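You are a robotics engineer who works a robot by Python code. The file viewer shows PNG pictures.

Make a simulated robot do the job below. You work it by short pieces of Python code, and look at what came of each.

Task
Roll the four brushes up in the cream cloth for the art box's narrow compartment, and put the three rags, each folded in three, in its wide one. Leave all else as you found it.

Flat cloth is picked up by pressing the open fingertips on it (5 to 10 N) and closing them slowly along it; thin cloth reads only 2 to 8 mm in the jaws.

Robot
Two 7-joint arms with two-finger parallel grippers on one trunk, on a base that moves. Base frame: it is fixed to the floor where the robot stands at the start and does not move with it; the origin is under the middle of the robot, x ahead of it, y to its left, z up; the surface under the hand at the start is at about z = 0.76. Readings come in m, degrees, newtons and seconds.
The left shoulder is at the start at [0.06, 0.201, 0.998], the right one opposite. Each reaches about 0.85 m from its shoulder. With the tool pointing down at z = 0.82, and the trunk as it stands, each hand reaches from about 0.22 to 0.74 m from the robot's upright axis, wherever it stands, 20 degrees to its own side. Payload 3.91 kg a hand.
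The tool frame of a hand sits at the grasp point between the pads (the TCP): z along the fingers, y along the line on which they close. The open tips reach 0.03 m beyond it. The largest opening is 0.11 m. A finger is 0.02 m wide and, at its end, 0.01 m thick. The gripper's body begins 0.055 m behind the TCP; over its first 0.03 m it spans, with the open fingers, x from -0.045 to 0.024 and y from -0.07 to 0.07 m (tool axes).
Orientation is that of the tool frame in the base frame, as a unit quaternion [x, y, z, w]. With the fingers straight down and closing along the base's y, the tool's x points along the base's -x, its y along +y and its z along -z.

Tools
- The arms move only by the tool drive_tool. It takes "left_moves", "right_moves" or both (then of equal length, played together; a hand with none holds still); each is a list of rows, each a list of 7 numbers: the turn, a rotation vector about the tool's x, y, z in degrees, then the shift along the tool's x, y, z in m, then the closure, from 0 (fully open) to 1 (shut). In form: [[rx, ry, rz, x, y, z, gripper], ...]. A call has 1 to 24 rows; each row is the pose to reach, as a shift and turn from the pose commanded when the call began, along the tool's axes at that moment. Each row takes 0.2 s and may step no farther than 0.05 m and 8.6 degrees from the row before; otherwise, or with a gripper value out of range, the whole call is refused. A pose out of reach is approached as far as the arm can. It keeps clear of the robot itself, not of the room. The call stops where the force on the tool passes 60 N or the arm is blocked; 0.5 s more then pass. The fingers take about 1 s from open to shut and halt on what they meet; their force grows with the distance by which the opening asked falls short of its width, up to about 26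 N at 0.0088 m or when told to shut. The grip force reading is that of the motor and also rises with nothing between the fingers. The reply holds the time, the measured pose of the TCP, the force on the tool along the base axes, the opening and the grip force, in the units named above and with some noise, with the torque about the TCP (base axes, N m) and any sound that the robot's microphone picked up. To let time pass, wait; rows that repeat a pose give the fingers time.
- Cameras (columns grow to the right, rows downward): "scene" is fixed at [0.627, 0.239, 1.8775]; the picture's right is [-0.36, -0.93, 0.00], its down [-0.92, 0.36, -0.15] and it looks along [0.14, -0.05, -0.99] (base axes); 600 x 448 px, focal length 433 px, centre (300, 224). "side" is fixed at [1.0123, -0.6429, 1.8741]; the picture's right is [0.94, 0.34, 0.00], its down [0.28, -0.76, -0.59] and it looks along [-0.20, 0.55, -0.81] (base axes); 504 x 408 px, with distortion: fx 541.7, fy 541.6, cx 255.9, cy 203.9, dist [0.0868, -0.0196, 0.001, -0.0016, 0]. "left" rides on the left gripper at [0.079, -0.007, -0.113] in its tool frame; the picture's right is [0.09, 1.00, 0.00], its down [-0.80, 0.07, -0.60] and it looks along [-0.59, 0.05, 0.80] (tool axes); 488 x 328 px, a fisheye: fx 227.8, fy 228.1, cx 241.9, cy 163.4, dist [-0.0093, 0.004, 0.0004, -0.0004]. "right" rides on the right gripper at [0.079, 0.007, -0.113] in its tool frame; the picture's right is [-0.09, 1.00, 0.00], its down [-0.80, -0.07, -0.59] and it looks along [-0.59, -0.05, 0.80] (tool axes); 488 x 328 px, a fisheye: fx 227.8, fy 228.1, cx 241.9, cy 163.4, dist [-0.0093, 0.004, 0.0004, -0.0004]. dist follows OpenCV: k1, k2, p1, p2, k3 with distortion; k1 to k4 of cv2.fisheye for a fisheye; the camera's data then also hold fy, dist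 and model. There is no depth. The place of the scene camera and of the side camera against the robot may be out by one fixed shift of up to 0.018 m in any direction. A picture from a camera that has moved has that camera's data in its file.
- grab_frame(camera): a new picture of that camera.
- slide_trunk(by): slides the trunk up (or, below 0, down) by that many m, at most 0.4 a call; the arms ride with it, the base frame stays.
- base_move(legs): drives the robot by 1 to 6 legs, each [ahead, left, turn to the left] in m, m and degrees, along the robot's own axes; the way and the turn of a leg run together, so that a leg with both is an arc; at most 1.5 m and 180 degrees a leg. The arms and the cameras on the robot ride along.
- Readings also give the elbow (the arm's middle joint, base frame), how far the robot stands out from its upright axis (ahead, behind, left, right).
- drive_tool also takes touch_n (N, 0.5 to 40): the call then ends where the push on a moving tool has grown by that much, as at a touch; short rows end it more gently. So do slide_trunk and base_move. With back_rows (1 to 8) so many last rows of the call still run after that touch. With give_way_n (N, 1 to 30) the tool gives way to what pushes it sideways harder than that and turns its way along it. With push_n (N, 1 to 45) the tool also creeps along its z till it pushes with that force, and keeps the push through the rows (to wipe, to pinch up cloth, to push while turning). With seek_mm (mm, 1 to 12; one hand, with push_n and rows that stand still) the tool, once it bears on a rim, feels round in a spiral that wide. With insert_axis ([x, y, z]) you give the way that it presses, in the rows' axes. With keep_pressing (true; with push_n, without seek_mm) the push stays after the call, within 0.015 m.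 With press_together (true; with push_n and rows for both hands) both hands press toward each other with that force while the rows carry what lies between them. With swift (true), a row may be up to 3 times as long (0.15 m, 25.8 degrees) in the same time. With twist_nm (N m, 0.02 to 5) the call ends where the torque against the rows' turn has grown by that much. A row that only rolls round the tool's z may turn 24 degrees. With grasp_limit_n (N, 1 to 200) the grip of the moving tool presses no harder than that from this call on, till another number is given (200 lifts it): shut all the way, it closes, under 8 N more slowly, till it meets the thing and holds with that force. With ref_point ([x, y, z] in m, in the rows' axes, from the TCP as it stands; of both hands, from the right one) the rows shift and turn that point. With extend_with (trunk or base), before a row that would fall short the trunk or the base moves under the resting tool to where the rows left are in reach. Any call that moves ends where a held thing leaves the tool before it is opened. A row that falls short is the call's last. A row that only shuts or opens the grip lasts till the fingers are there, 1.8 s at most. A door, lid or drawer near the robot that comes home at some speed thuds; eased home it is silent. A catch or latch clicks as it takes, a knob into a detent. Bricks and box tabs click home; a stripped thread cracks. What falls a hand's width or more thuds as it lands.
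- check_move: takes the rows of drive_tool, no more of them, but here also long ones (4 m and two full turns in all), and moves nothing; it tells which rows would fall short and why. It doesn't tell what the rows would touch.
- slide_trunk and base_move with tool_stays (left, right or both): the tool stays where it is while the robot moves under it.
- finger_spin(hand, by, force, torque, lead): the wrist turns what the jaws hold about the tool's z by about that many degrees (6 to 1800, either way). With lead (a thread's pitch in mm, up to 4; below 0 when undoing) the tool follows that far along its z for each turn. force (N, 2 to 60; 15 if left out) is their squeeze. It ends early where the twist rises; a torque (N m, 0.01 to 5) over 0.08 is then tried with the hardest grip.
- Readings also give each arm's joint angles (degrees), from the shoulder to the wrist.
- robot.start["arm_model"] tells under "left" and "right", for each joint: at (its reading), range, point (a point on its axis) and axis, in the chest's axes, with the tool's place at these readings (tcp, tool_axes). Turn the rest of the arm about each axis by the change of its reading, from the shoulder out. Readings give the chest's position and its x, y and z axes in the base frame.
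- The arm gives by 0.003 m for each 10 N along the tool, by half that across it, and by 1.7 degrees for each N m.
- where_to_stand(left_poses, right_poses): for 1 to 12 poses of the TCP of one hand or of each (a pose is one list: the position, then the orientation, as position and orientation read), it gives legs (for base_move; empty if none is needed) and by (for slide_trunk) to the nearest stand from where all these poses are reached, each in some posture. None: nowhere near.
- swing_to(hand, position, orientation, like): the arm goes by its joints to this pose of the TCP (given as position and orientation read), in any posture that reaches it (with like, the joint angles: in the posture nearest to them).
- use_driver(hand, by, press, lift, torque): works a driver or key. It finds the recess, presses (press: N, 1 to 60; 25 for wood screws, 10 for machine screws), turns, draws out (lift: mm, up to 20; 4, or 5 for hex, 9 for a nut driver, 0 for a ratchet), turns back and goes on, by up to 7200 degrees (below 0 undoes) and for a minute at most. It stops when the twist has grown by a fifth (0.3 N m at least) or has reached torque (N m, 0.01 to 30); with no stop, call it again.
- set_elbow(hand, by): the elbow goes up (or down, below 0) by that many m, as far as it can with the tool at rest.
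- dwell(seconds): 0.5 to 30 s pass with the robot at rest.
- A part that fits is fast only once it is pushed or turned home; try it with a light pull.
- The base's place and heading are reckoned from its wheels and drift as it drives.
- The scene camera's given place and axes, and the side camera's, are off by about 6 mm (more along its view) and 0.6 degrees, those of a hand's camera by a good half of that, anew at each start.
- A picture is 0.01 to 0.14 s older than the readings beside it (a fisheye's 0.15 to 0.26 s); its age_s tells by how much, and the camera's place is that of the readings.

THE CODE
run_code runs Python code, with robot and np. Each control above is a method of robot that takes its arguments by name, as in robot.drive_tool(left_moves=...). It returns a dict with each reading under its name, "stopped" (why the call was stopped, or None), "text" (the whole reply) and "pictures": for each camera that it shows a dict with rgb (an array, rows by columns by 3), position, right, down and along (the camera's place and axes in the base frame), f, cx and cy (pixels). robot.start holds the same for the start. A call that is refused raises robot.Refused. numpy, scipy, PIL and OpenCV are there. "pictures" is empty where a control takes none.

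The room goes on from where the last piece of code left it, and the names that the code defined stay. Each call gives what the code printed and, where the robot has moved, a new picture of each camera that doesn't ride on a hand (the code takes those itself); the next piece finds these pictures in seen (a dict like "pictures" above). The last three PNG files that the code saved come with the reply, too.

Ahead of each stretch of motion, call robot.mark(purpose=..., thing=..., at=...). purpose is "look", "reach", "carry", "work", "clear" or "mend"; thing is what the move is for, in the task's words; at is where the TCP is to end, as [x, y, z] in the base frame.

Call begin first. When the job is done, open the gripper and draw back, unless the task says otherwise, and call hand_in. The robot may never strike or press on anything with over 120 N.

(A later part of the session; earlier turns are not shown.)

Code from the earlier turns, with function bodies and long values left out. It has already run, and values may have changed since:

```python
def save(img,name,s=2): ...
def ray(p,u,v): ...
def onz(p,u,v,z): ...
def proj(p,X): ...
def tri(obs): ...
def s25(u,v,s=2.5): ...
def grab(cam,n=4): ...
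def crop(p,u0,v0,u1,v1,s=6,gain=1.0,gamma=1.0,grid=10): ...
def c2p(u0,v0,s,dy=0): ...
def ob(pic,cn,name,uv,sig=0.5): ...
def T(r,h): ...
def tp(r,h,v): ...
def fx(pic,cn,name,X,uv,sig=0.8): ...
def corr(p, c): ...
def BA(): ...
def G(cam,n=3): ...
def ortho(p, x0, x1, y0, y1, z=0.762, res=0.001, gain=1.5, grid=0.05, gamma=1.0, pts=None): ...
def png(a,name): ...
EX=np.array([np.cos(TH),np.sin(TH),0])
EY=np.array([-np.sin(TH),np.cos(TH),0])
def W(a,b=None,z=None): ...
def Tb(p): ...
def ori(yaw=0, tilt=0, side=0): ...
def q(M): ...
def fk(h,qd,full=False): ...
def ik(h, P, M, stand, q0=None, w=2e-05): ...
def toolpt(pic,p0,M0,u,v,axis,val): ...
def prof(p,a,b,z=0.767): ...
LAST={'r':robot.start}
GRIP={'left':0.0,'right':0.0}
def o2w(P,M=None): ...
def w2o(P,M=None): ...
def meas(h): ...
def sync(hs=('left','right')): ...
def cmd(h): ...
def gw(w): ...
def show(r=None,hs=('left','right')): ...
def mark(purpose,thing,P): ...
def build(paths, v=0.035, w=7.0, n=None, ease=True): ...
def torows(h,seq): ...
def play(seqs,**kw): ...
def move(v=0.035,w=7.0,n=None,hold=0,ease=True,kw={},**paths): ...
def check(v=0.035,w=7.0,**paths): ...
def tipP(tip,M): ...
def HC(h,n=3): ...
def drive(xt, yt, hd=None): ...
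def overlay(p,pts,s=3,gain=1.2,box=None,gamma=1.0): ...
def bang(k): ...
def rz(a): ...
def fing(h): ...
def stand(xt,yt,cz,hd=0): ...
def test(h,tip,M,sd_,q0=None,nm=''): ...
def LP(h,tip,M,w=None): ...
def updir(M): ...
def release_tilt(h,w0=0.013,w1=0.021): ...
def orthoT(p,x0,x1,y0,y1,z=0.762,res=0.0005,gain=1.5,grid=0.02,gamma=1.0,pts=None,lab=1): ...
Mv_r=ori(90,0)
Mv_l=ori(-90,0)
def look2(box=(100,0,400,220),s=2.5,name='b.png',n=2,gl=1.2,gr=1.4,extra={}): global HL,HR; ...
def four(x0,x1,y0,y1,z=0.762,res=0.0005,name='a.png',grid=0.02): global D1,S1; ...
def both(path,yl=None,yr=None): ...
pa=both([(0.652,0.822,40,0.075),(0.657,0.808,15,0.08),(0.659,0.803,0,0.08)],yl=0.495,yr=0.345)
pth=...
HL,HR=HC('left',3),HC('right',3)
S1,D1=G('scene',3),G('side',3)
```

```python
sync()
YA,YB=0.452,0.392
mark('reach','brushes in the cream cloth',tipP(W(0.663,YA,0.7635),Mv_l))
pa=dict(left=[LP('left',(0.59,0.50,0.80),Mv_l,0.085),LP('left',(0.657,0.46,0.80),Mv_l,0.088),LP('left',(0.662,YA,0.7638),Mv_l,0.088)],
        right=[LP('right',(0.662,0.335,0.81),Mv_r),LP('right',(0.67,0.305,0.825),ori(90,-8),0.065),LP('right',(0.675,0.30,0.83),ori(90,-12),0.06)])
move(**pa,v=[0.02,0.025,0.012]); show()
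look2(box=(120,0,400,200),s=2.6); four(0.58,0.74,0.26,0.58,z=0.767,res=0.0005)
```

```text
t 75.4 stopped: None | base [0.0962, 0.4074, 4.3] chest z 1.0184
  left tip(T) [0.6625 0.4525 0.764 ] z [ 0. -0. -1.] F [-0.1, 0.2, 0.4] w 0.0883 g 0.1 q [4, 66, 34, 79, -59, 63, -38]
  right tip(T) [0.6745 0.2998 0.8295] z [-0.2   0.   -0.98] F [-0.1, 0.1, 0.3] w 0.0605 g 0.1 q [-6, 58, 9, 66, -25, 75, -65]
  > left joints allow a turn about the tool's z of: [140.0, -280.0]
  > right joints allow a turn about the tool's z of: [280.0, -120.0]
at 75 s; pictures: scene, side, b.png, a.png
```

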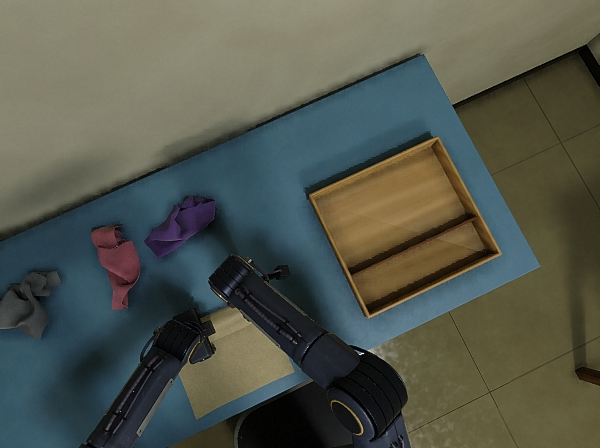

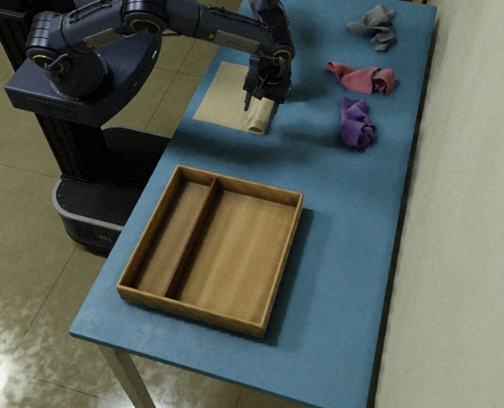

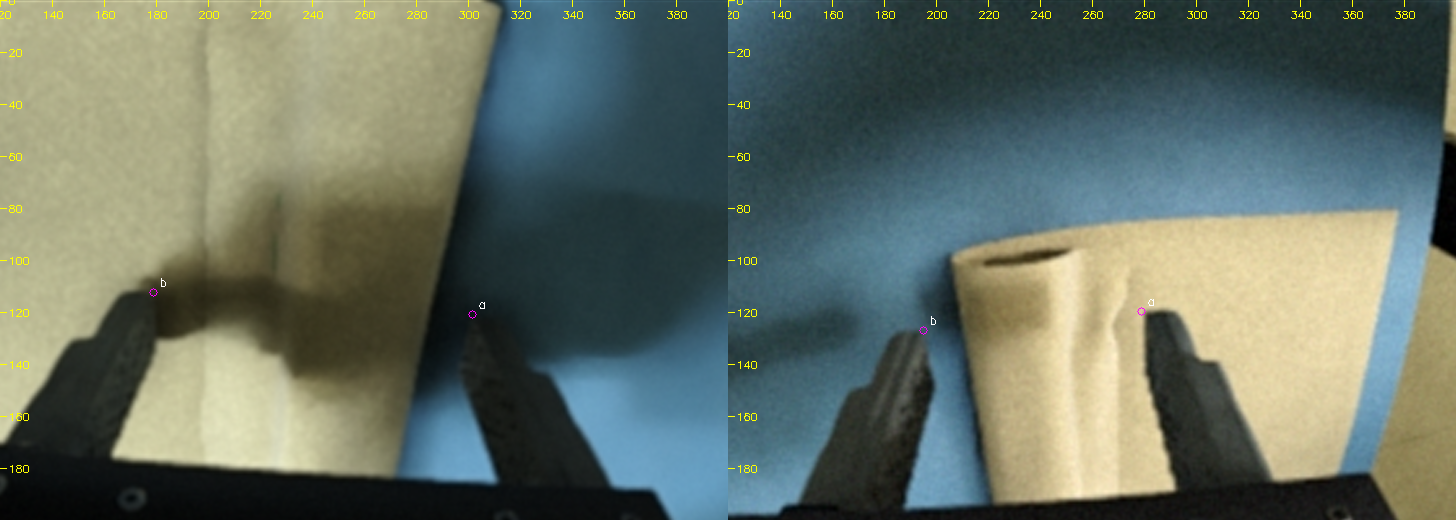

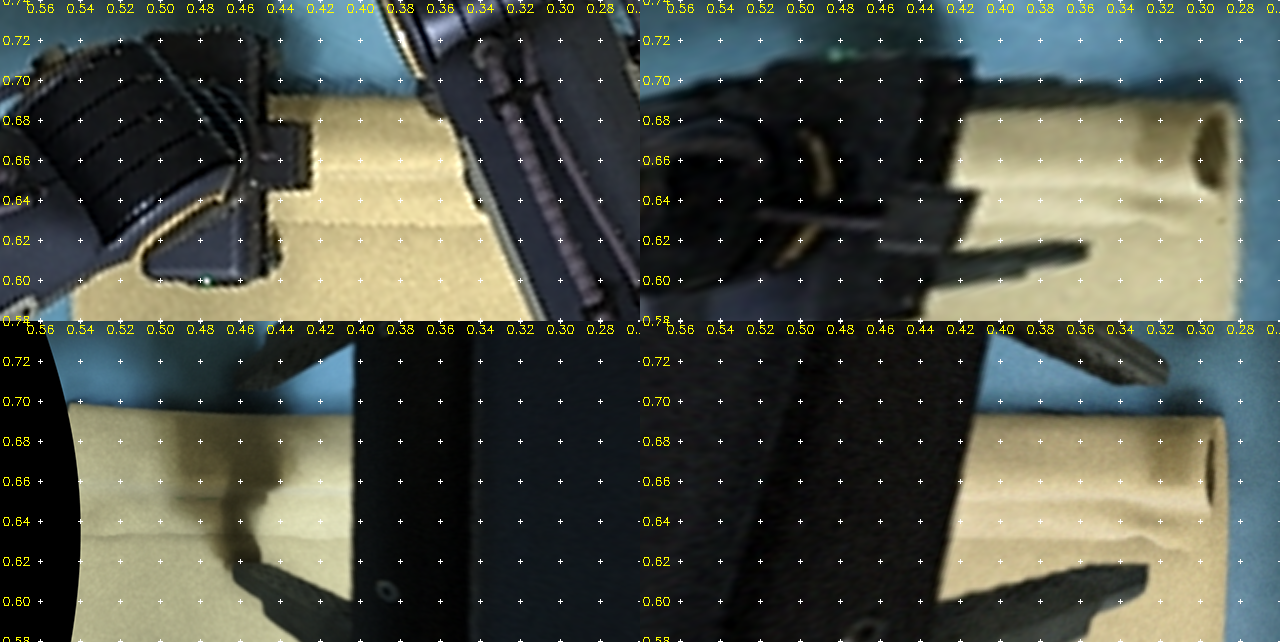

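```python
mark('work','brushes in the cream cloth',tipP(W(0.665,YA,0.7635),Mv_l))
s=build(dict(left=[LP('left',(0.665,YA,0.7635),Mv_l,0.045)]),n=6,ease=False)
s['left']+=[(s['left'][-1][0],Mv_l,1.0)]*4
play(s,grasp_limit_n=10); show()
look2(box=(120,0,400,200),s=2.6); four(0.58,0.74,0.26,0.58,z=0.767,res=0.0005)
```

```text
t 79.8 stopped: None | base [0.0962, 0.4074, 4.3] chest z 1.0184
  left tip(T) [0.6653 0.4523 0.7641] z [ 0. -0. -1.] F [-0.5, -0.1, 2.8] w 0.0362 g 10.3 q [4, 66, 34, 79, -59, 63, -38]
  right tip(T) [0.6746 0.2998 0.8294] z [-0.2   0.   -0.98] F [-0.1, 0.1, 0.2] w 0.0605 g 0.1 q [-7, 58, 9, 66, -25, 74, -65]
  > left joints allow a turn about the tool's z of: [140.0, -280.0]
at 81 s; pictures: scene, side, b.png, a.png
```

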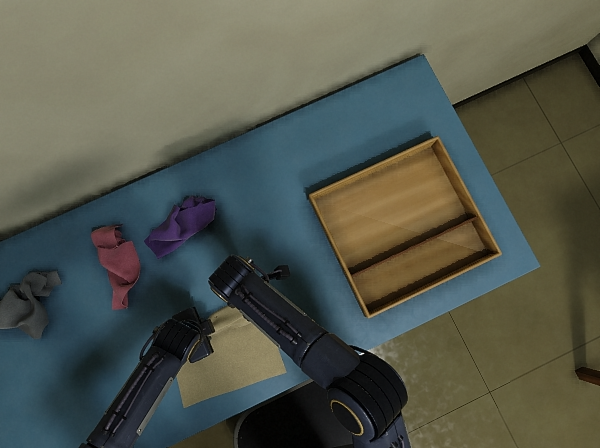

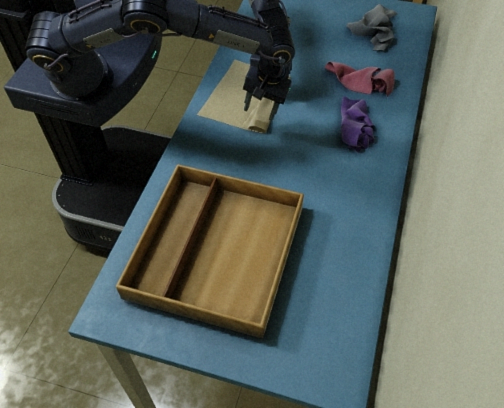

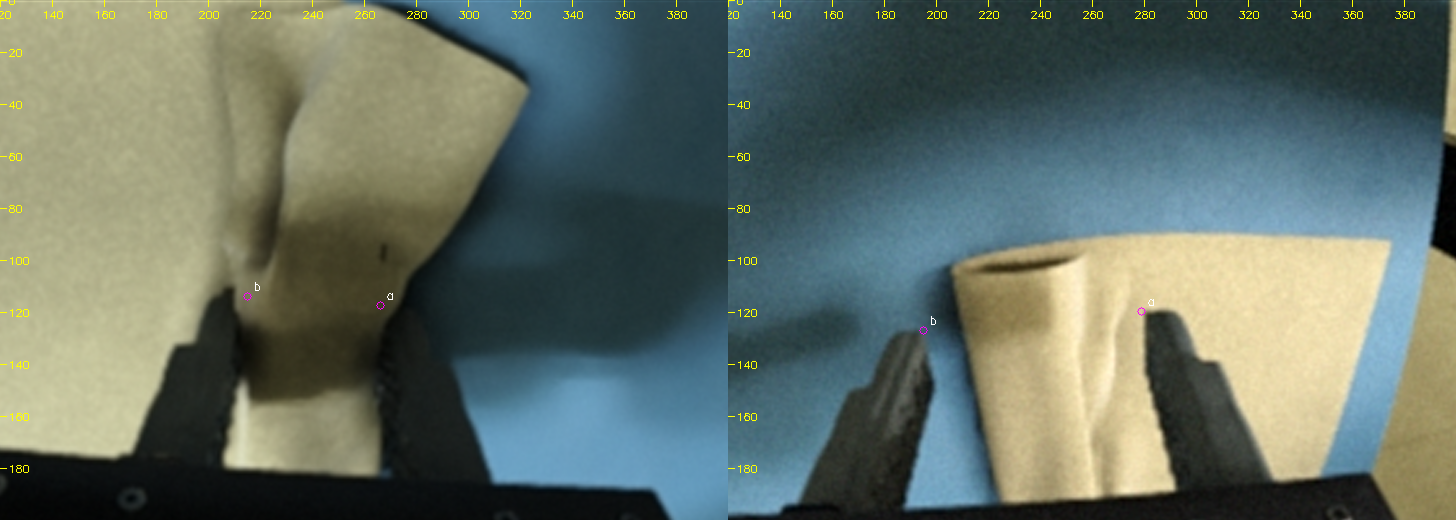

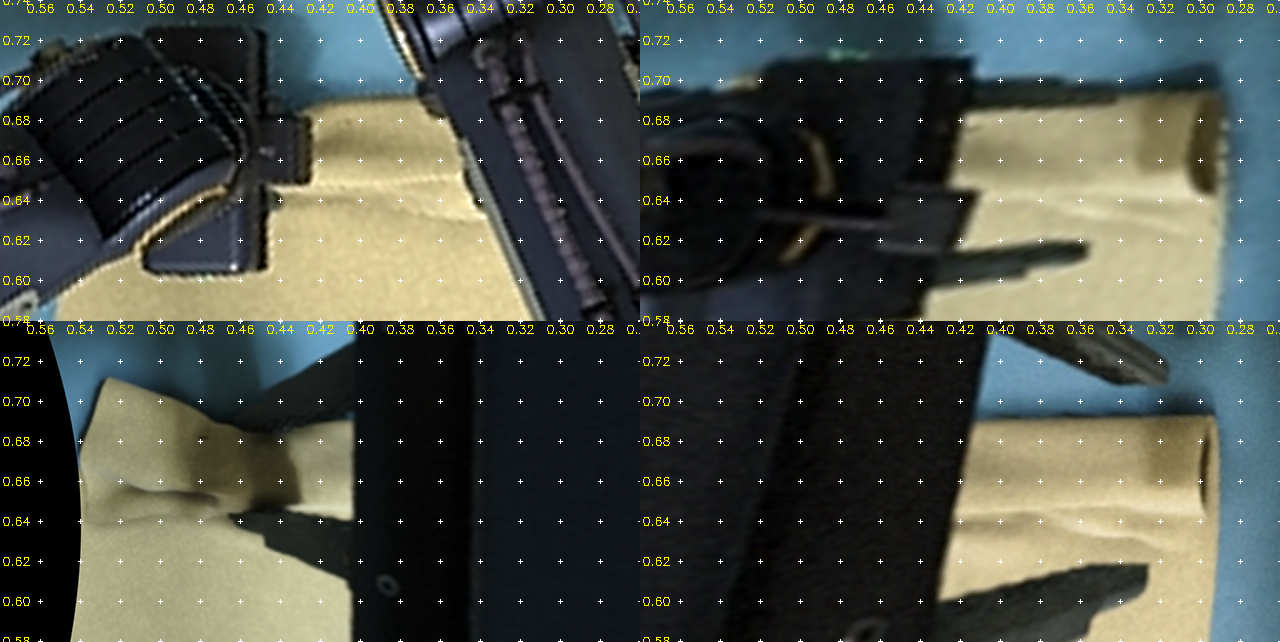

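```python
four(0.44,0.74,0.24,0.60,z=0.763,res=0.0006)
HL=HC('left',5); png(crop(HL,170,0,340,190,s=6,gain=1.3),'b.png')
```

```text
at 84 s; pictures: a.png, b.png
```

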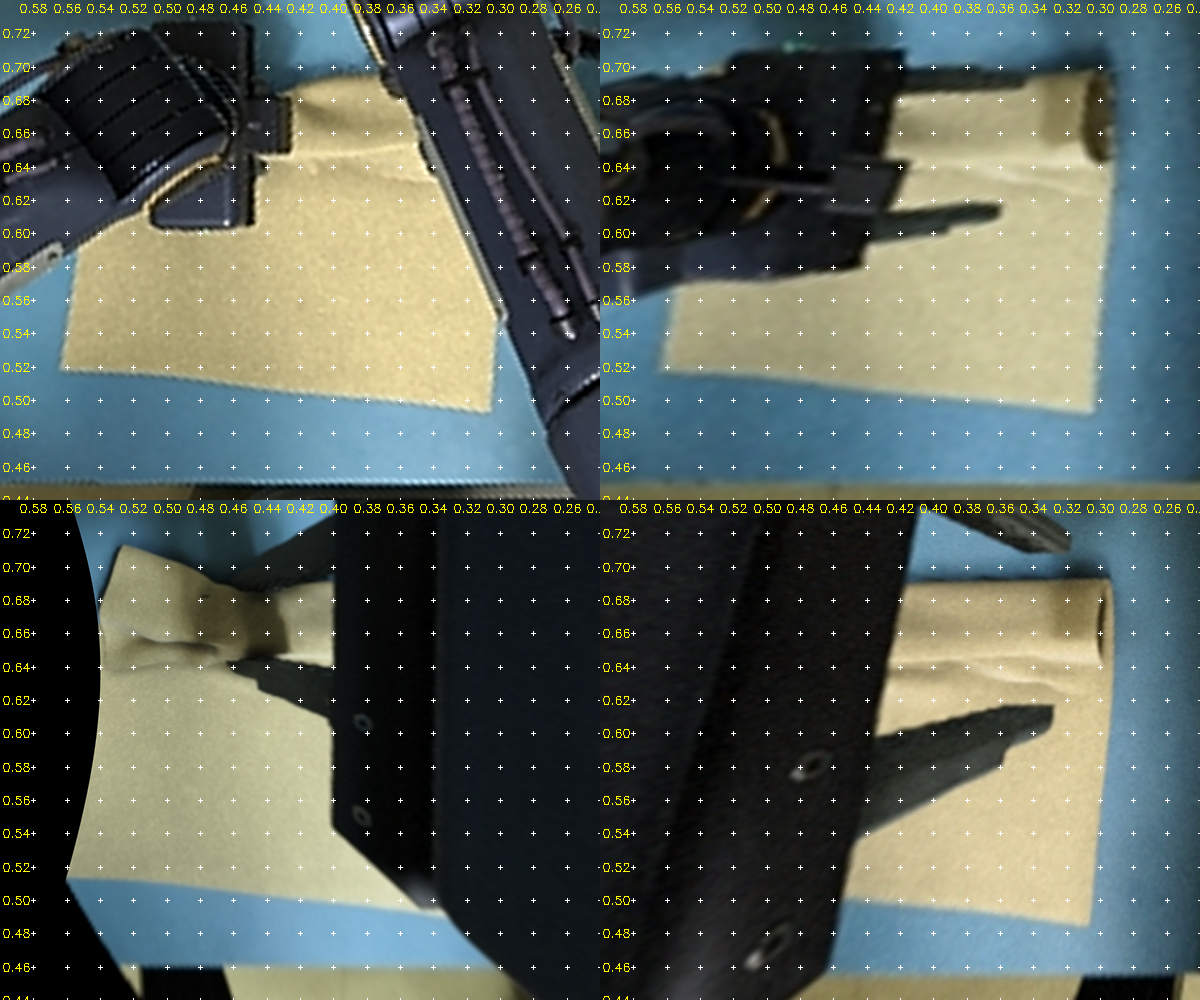

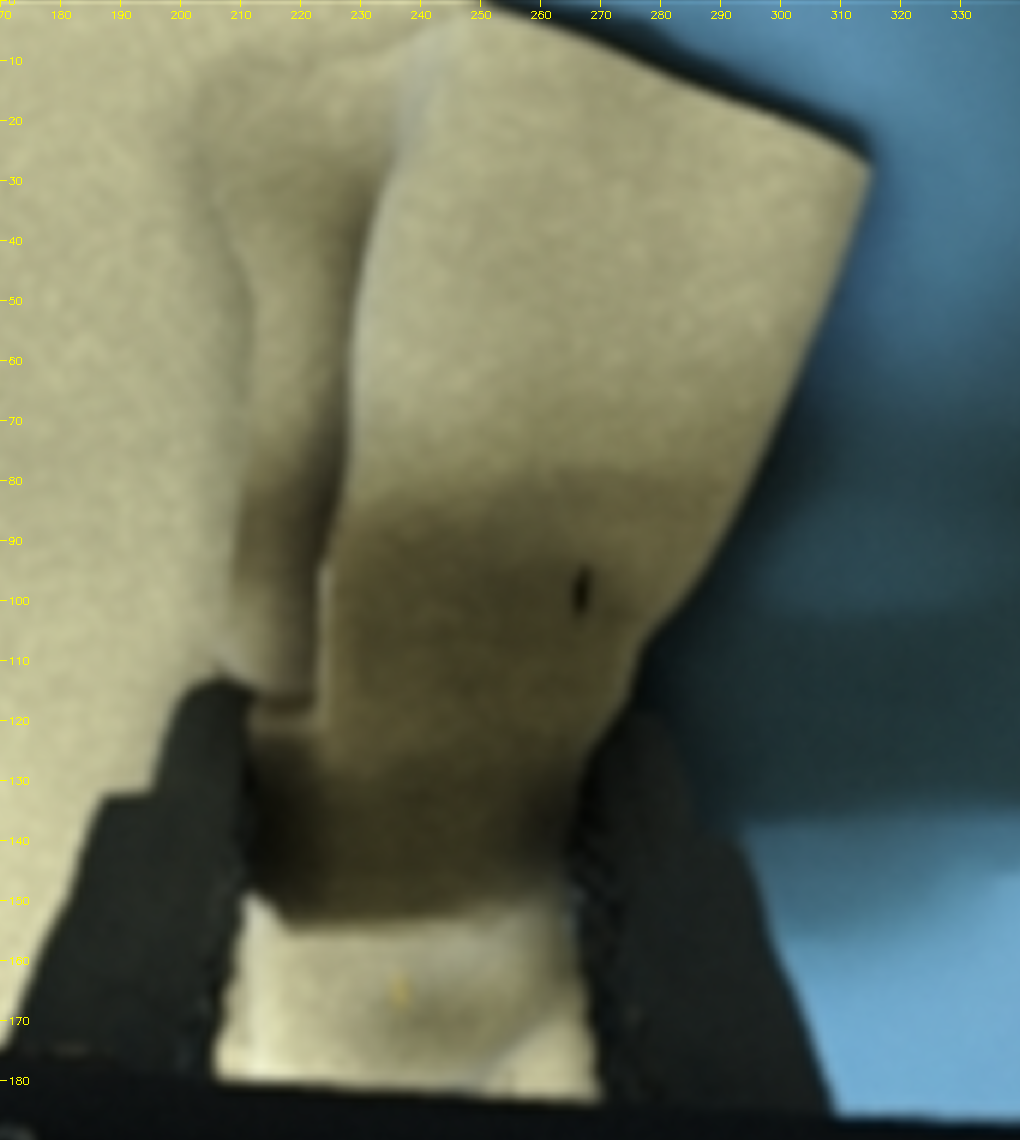

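```python
sync(); GRIP['left']=1.0
def turnpath(h,y,pts): return [LP(h,(x,y,z),ori(-90 if h=='left' else 90,t)) for x,z,t in pts]
pa=dict(left=turnpath('left',YA,[(0.667,0.7745,15),(0.673,0.7835,35),(0.683,0.790,55),(0.692,0.794,70)]))
check(**pa)
mark('work','brushes in the cream cloth',pa['left'][-1][0])
move(**pa,v=0.012,w=5); show()
look2(box=(120,0,400,220),s=2.6); four(0.48,0.76,0.24,0.60,z=0.78,res=0.0006)
```

```text
11 rows: every row is in reach
t 89.5 stopped: None | base [0.0962, 0.4074, 4.3] chest z 1.019
  left tip(T) [0.6925 0.4516 0.7938] z [ 0.94 -0.   -0.35] F [-0.3, 0.4, 0.2] w 0.0362 g 10.0 q [-4, 70, 14, 114, -160, 78, 57]
  right tip(T) [0.6747 0.2998 0.8294] z [-0.2   0.   -0.98] F [-0.3, 0.1, 0.3] w 0.0605 g 0.1 q [-6, 58, 9, 66, -25, 74, -65]
  > left joints allow a turn about the tool's z of: [220.0, -120.0]
at 90 s; pictures: scene, side, b.png, a.png
```

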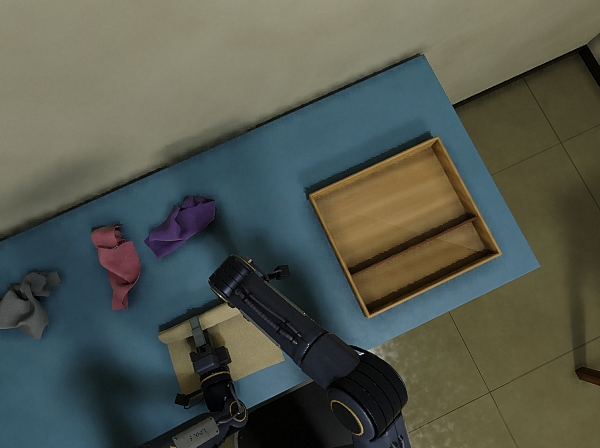

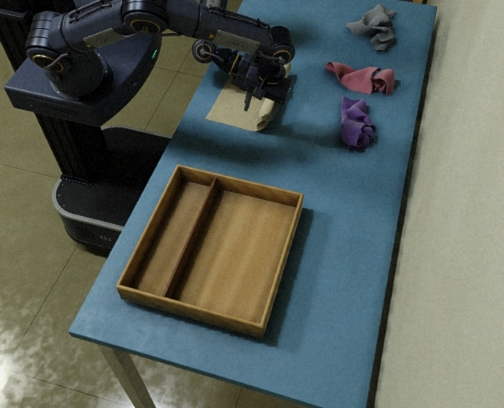

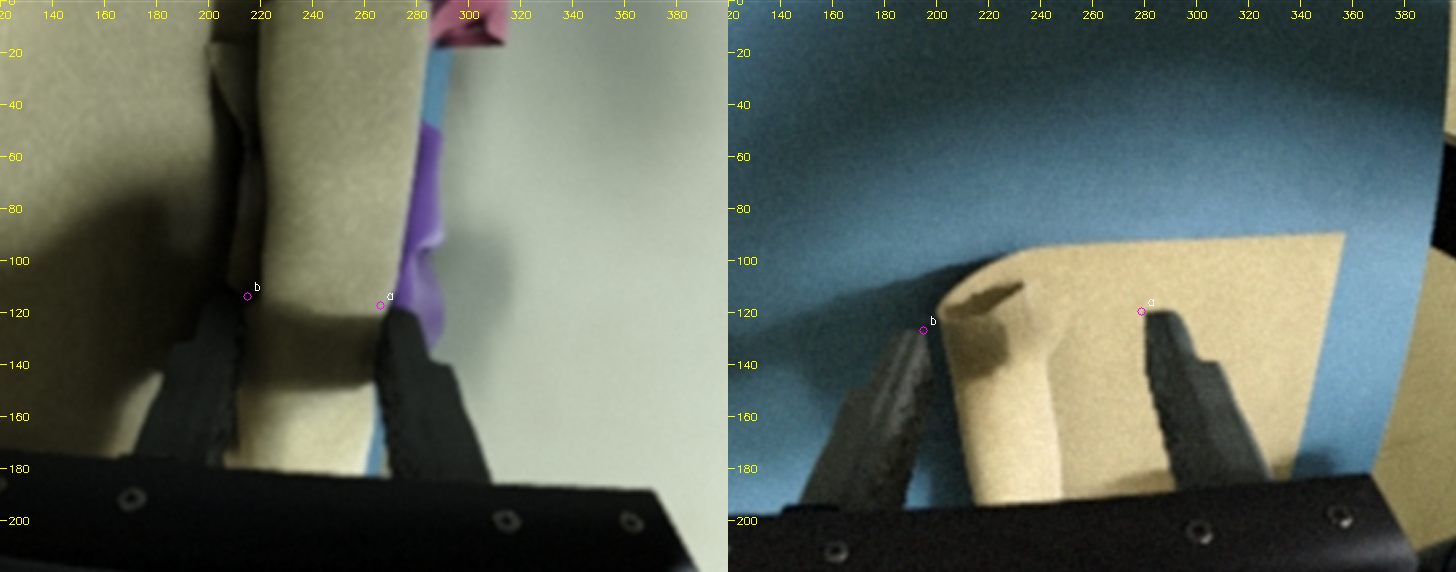

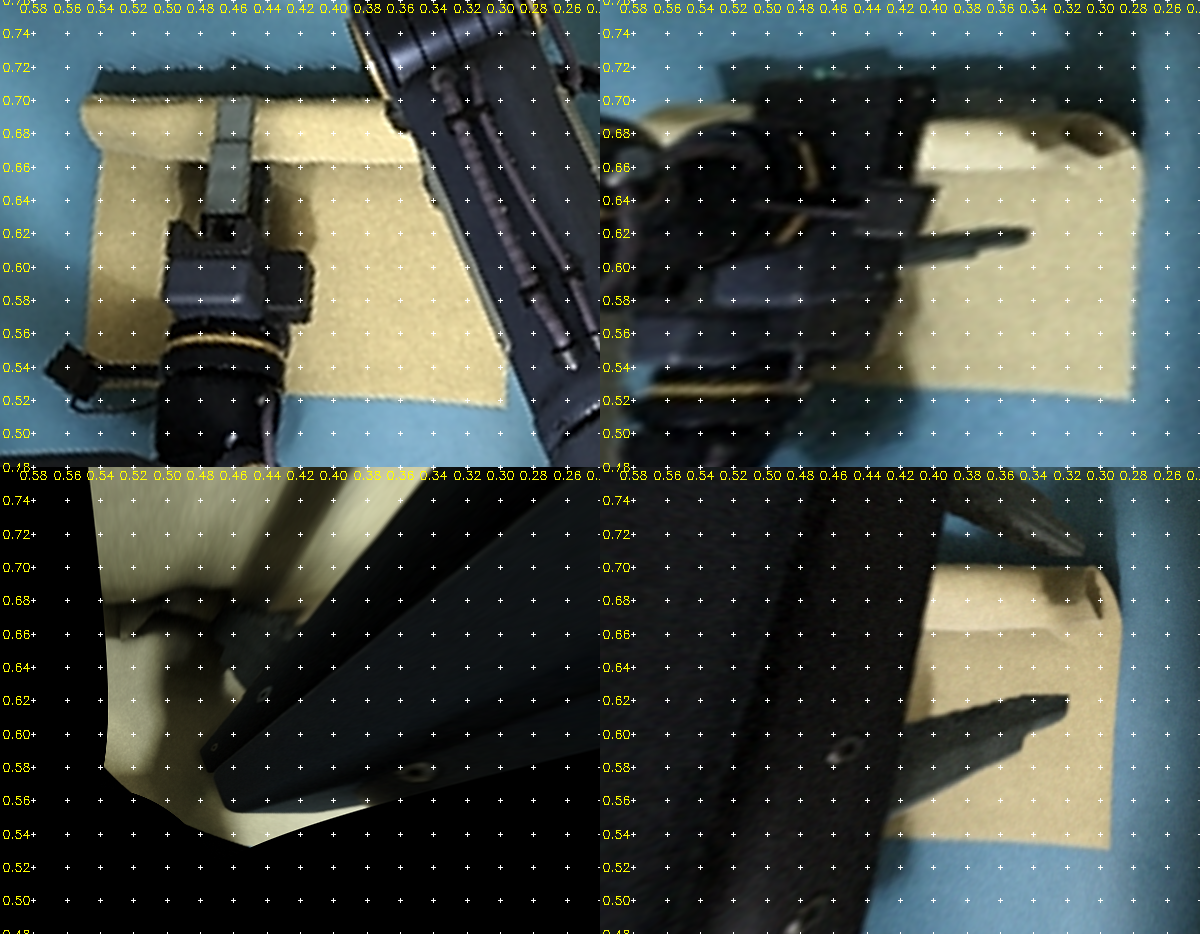

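```python
sync()
def ctip(c,t,d,y): return (c[0]+d*np.sin(np.radians(t)),y,c[1]-d*np.cos(np.radians(t)))
Cc=(0.681,0.798); MB=ori(90,-20)
pa=dict(right=[LP('right',ctip(Cc,-20,-0.04,0.375),MB,0.066),LP('right',ctip(Cc,-20,-0.02,YB),MB,0.066),LP('right',ctip(Cc,-20,0.016,YB),MB,0.064)])
check(**pa)
mark('reach','brushes in the cream cloth',pa['right'][-1][0])
move(**pa,v=[0.025,0.015,0.012]); show()
look2(box=(120,0,400,220),s=2.6)
```

```text
6 rows: every row is in reach
t 94.9 stopped: None | base [0.0962, 0.4074, 4.3] chest z 1.019
  left tip(T) [0.6924 0.452  0.7937] z [ 0.94 -0.   -0.35] F [-0.3, 0.4, -0.1] w 0.0362 g 9.9 q [-4, 70, 14, 114, -160, 78, 57]
  right tip(T) [0.6758 0.3925 0.7825] z [-0.34 -0.   -0.94] F [0.0, 0.1, 0.2] w 0.0645 g 0.1 q [-13, 76, 10, 45, -21, 86, -62]
  > right joints allow a turn about the tool's z of: [250.0, -120.0]
at 95 s; pictures: scene, side, b.png
```

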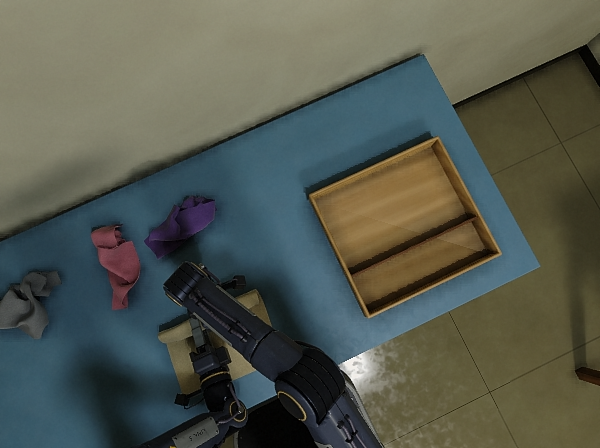

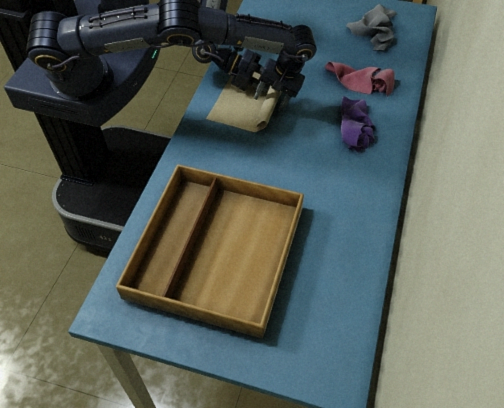

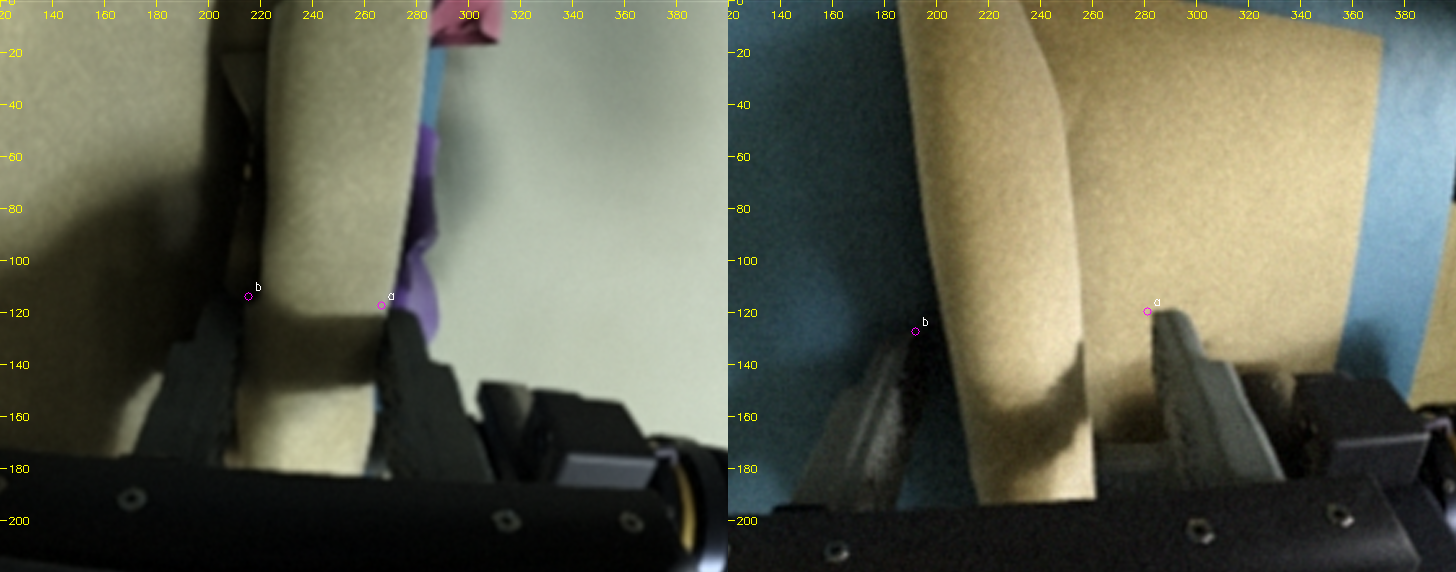

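```python
sync(); P,M=cmd('right'); far=M[:,1] if (M[:,1]@EX)>0 else -M[:,1]
mark('work','brushes in the cream cloth',P+0.003*far)
s=build(dict(right=[(P+0.003*far,M,0.035)]),n=4,ease=False); s['right']+=[(P+0.003*far,M,1.0)]*4
play(s,grasp_limit_n=10); show()
look2(box=(120,0,400,220),s=2.6)
```

```text
t 98.4 stopped: None | base [0.0962, 0.4074, 4.3] chest z 1.019
  left tip(T) [0.6919 0.4518 0.7937] z [ 0.94 -0.   -0.35] F [-1.2, 0.1, 0.2] w 0.0362 g 10.1 q [-4, 70, 14, 114, -160, 78, 57]
  right tip(T) [0.6781 0.3921 0.7822] z [-0.34 -0.   -0.94] F [0.8, 1.0, 0.5] w 0.0259 g 9.0 q [-13, 77, 10, 44, -21, 86, -62]
  > right joints allow a turn about the tool's z of: [250.0, -120.0]
at 98 s; pictures: scene, side, b.png
```

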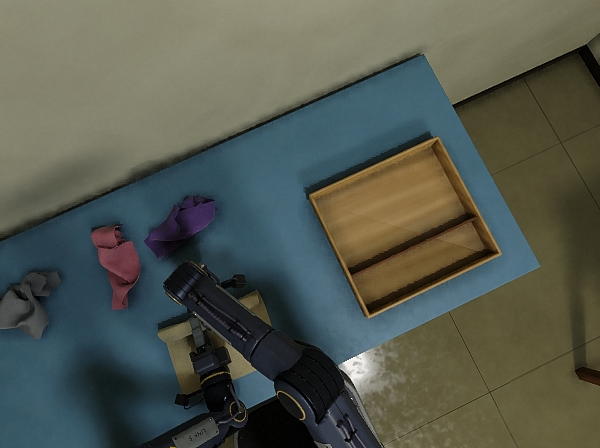

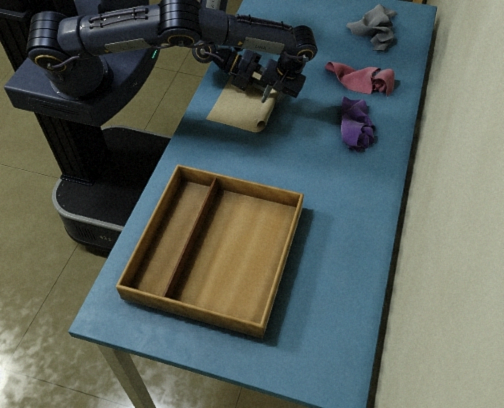

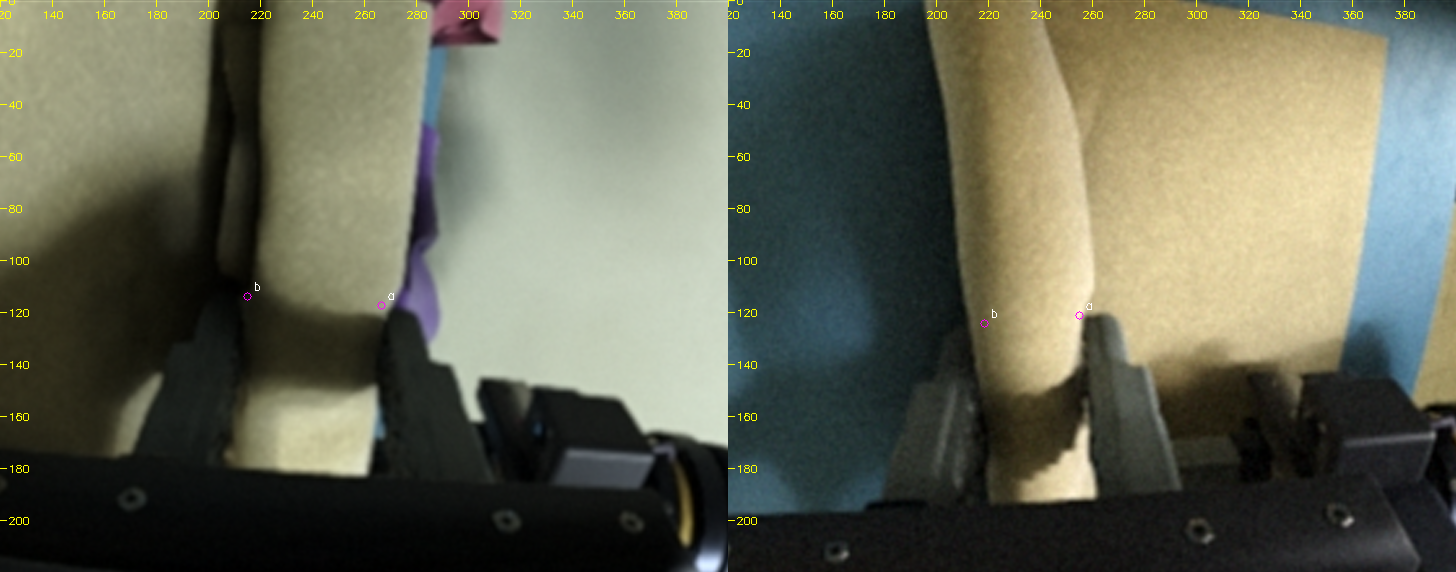

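```python
def OR(h,t): return ori(-90 if h=='left' else 90,t)
def handover(a,b,c,ya,yb,wopen,db=0.016,da=0.014,t0=-20,t1=70,wa=0.066,chk=True):
    # a lets go (at t1) and comes back to t0; b turns from t0 to t1 about c
    sync(); sg=1 if a=='left' else -1
    P,M=cmd(a); w0=LAST['r'][a+'_width']; P1=P+updir(M)*((wopen-w0)/2-0.002)
    GRIP[a]=gw(w0)
    A=[(P1-0.04*M[:,2]+sg*0.005*EY,M,None)]
    for t,d,y in ((50,-0.052,yb+sg*0.138),(15,-0.056,yb+sg*0.153),(t0+2,-0.05,yb+sg*0.118),(t0,-0.025,ya),(t0,da,ya)):
        A.append(LP(a,ctip(c,t,d,y),OR(a,t),wa))
    B=[(*cmd(b),None)]+[LP(b,ctip(c,t,db,yb),OR(b,t)) for t in (t0+10,25,t1-10,t1,t1)]
    if chk: check(**{a:[(P1,M,wopen)]+A,b:[B[0]]+B})
    mark('clear','brushes in the cream cloth',A[0][0])
    move(**{a:[(P1,M,wopen)]},n=2,hold=1)
    mark('work','brushes in the cream cloth',B[-1][0])
    r=move(**{a:A,b:B},v=[0.02,0.035,0.035,0.035,0.03,0.015],w=7); return r
Cc=(0.682,0.799)
handover('left','right',Cc,YA,YB,0.05); show()
look2(box=(120,0,400,220),s=2.6); four(0.52,0.76,0.24,0.60,z=0.79,res=0.0006)
```

```text
19 rows: left hand would fall short: row 15 (row 15: the arm would meet the other arm; short by 0.007 m and 4.0 degrees; the last pose is in reach with the trunk moved by -0.2 m; with extend_with the robot looks for a place from which the rows are in reach)
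!! off target left [0.0085 0.0717 0.0642] 10.2
!! off target right [0.0017 0.0007 0.0033] 14.8
t 103.4 stopped: None | base [0.0962, 0.4074, 4.3] chest z 1.0187
  left tip(T) [0.6957 0.5231 0.8486] z [-0.17  0.   -0.99] F [-0.6, -0.3, 0.2] w 0.0664 g 0.1 q [1, 60, 25, 61, -38, 81, -61]
  right tip(T) [0.6953 0.3925 0.79  ] z [ 0.82 -0.   -0.57] F [-0.3, 0.0, -0.4] w 0.0248 g 9.1 q [-65, 81, -49, 108, 17, -24, -54]
  > left hand out of reach, approached as far as the arm can: row 15 (row 15: the arm would meet the other arm; short by 0.007 m and 4.0 degrees)
  > left joints allow a turn about the tool's z of: [120.0, -250.0]
  > right joints allow a turn about the tool's z of: [360.0, -70.0]
at 104 s; pictures: scene, side, b.png, a.png
```

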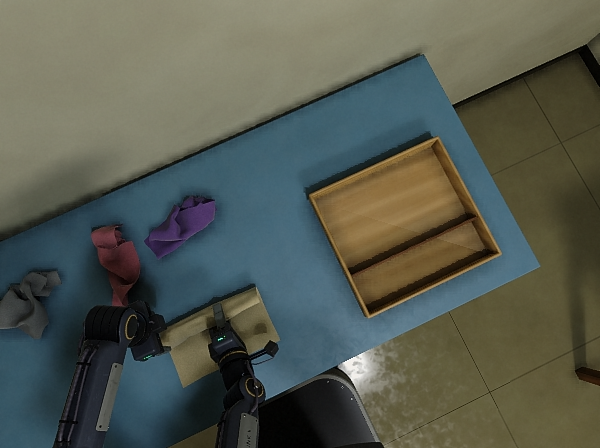

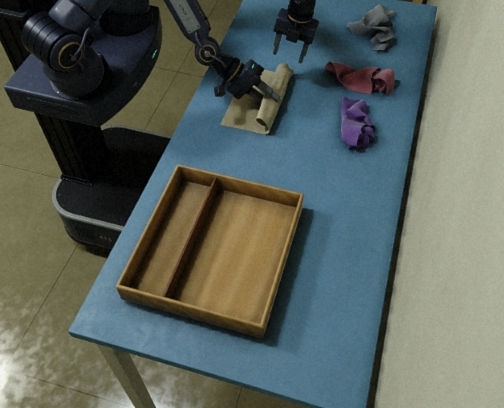

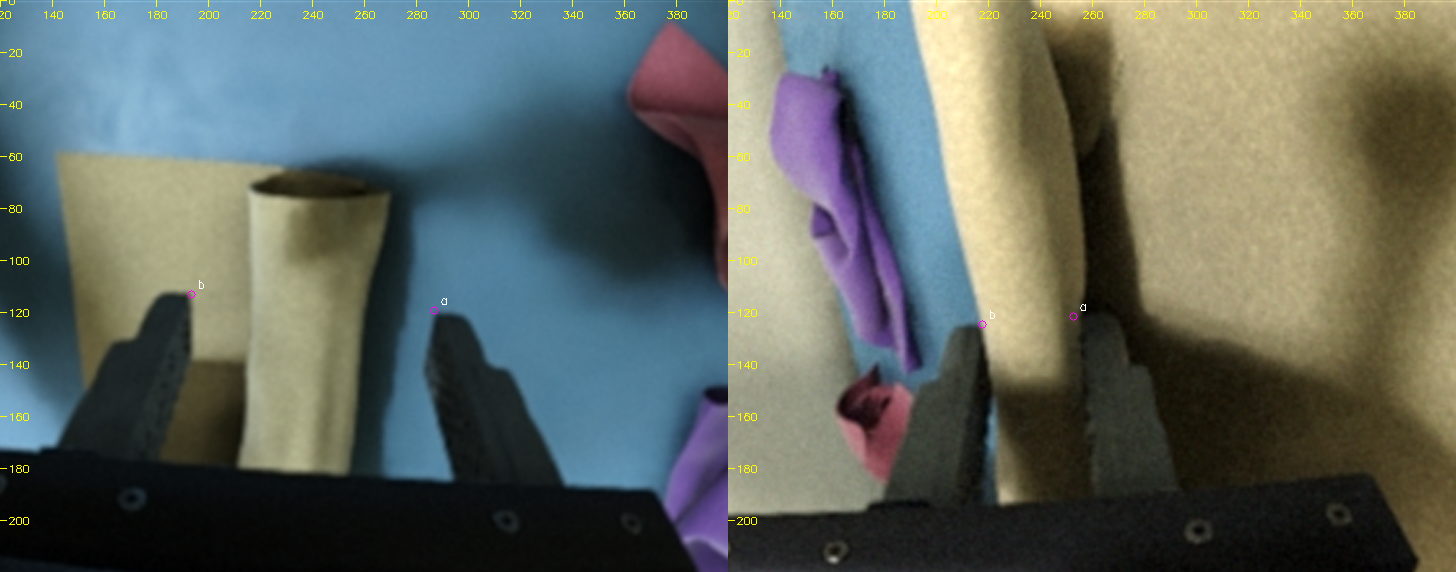

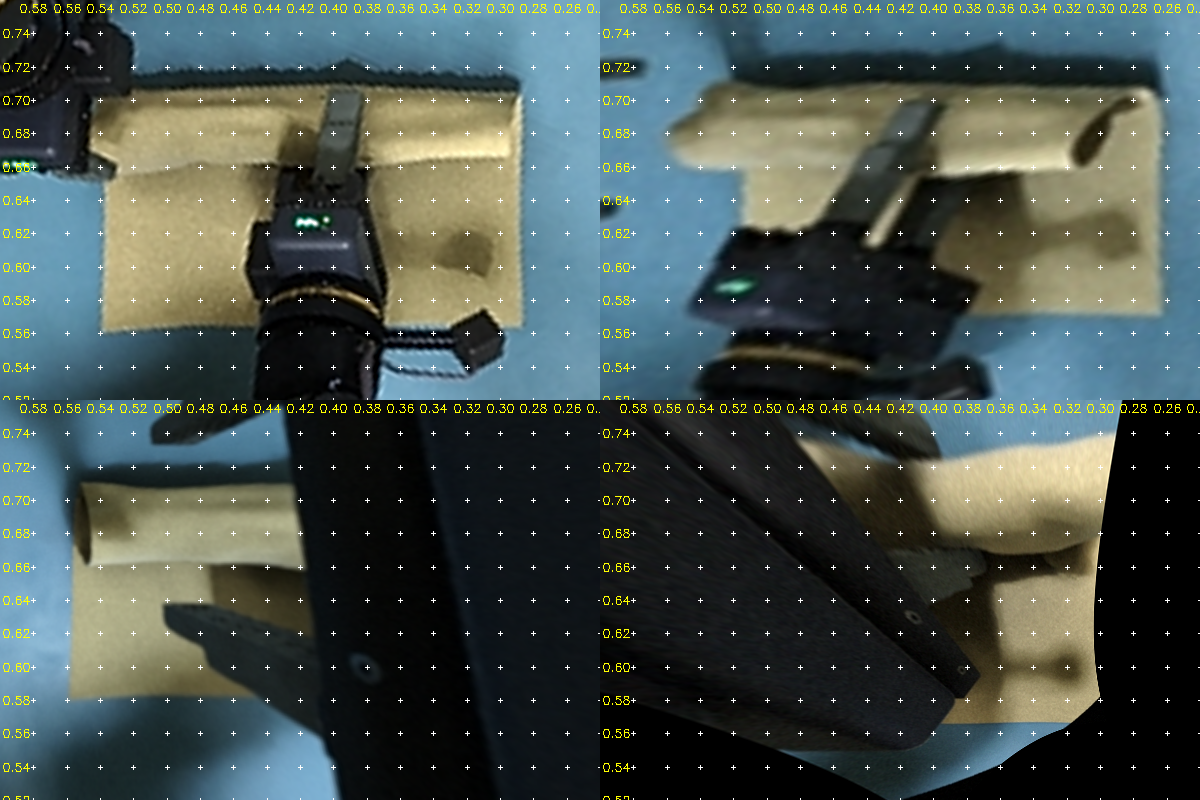

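```python
r=LAST['r']
for h in('left','right'): print(h,'elbow',Tb(r[h+'_elbow']).round(3),'wrist',Tb(meas(h)[0]-0.205*meas(h)[1][:,2]).round(3))
sync()
def ok(v=0.035,w=7.0,**paths):
    s=build(paths,v,w); N=len(next(iter(s.values()))); idx=np.unique(np.linspace(0,N-1,min(N,24)).round().astype(int))
    r=robot.check_move(**{h+'_moves':torows(h,[s[h][i] for i in idx]) for h in s}); print(N,'rows:',r['text']); return 'every row is in reach' in r['text']
B70=LP('right',ctip(Cc,70,0.016,YB),OR('right',70))
ok(right=[B70])
for ya in (0.452,0.47,0.485):
    ok(right=[B70,B70,B70],left=[LP('left',ctip(Cc,-20,-0.05,0.53),OR('left',-20)),LP('left',ctip(Cc,-20,-0.025,ya),OR('left',-20)),LP('left',ctip(Cc,-20,0.014,ya),OR('left',-20))])
```

```text
left elbow [0.475 0.668 1.175] wrist [0.736 0.522 1.08 ]
right elbow [0.325 0.467 1.172] wrist [0.502 0.393 0.924]
4 rows: every row is in reach
7 rows: every row is in reach
7 rows: every row is in reach
6 rows: every row is in reach
at 104 s; pictures: scene, side
```

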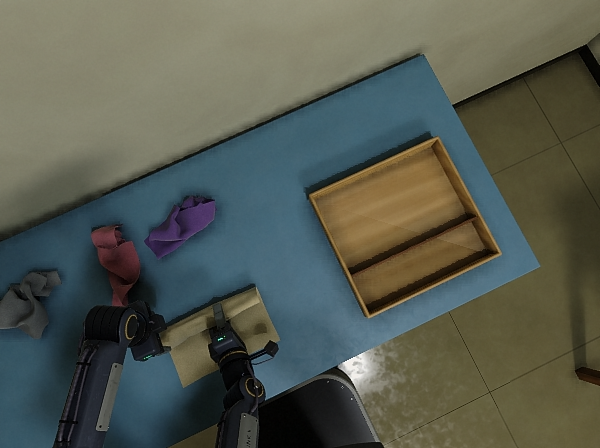

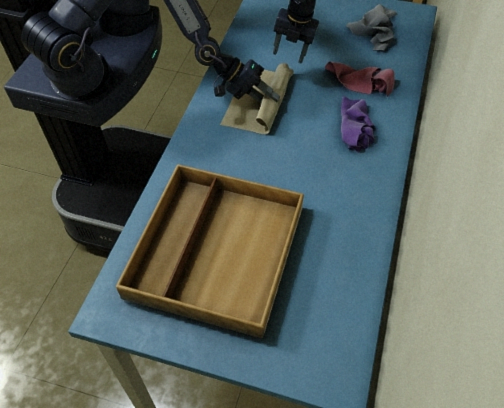

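```python
pa=dict(right=[B70,B70,B70],left=[LP('left',ctip(Cc,-20,-0.05,0.515),OR('left',-20)),LP('left',ctip(Cc,-20,-0.025,YA),OR('left',-20)),LP('left',ctip(Cc,-20,0.014,YA),OR('left',-20))])
mark('work','brushes in the cream cloth',pa['left'][-1][0])
if ok(**pa,v=[0.03,0.025,0.015],w=5): move(**pa,v=[0.03,0.025,0.015],w=5); show()
print(Tb(LAST['r']['right_elbow']),Tb(LAST['r']['left_elbow']))
look2(box=(120,0,400,220),s=2.6)
```

```text
10 rows: every row is in reach
t 106.5 stopped: None | base [0.0962, 0.4074, 4.3] chest z 1.0182
  left tip(T) [0.6783 0.4518 0.7864] z [-0.34 -0.   -0.94] F [0.1, 0.2, 0.0] w 0.0664 g 0.0 q [0, 78, 38, 48, -48, 92, -55]
  right tip(T) [0.6968 0.3916 0.7931] z [ 0.94 -0.   -0.34] F [-0.5, -0.4, -0.8] w 0.0246 g 9.2 q [-70, 94, -51, 110, 33, -38, -53]
  > left joints allow a turn about the tool's z of: [120.0, -50.0]
  > right joints allow a turn about the tool's z of: [360.0, 0.0]
[0.29713472 0.50698221 1.104     ] [0.5119674  0.62966847 1.087     ]
at 107 s; pictures: scene, side, b.png
```

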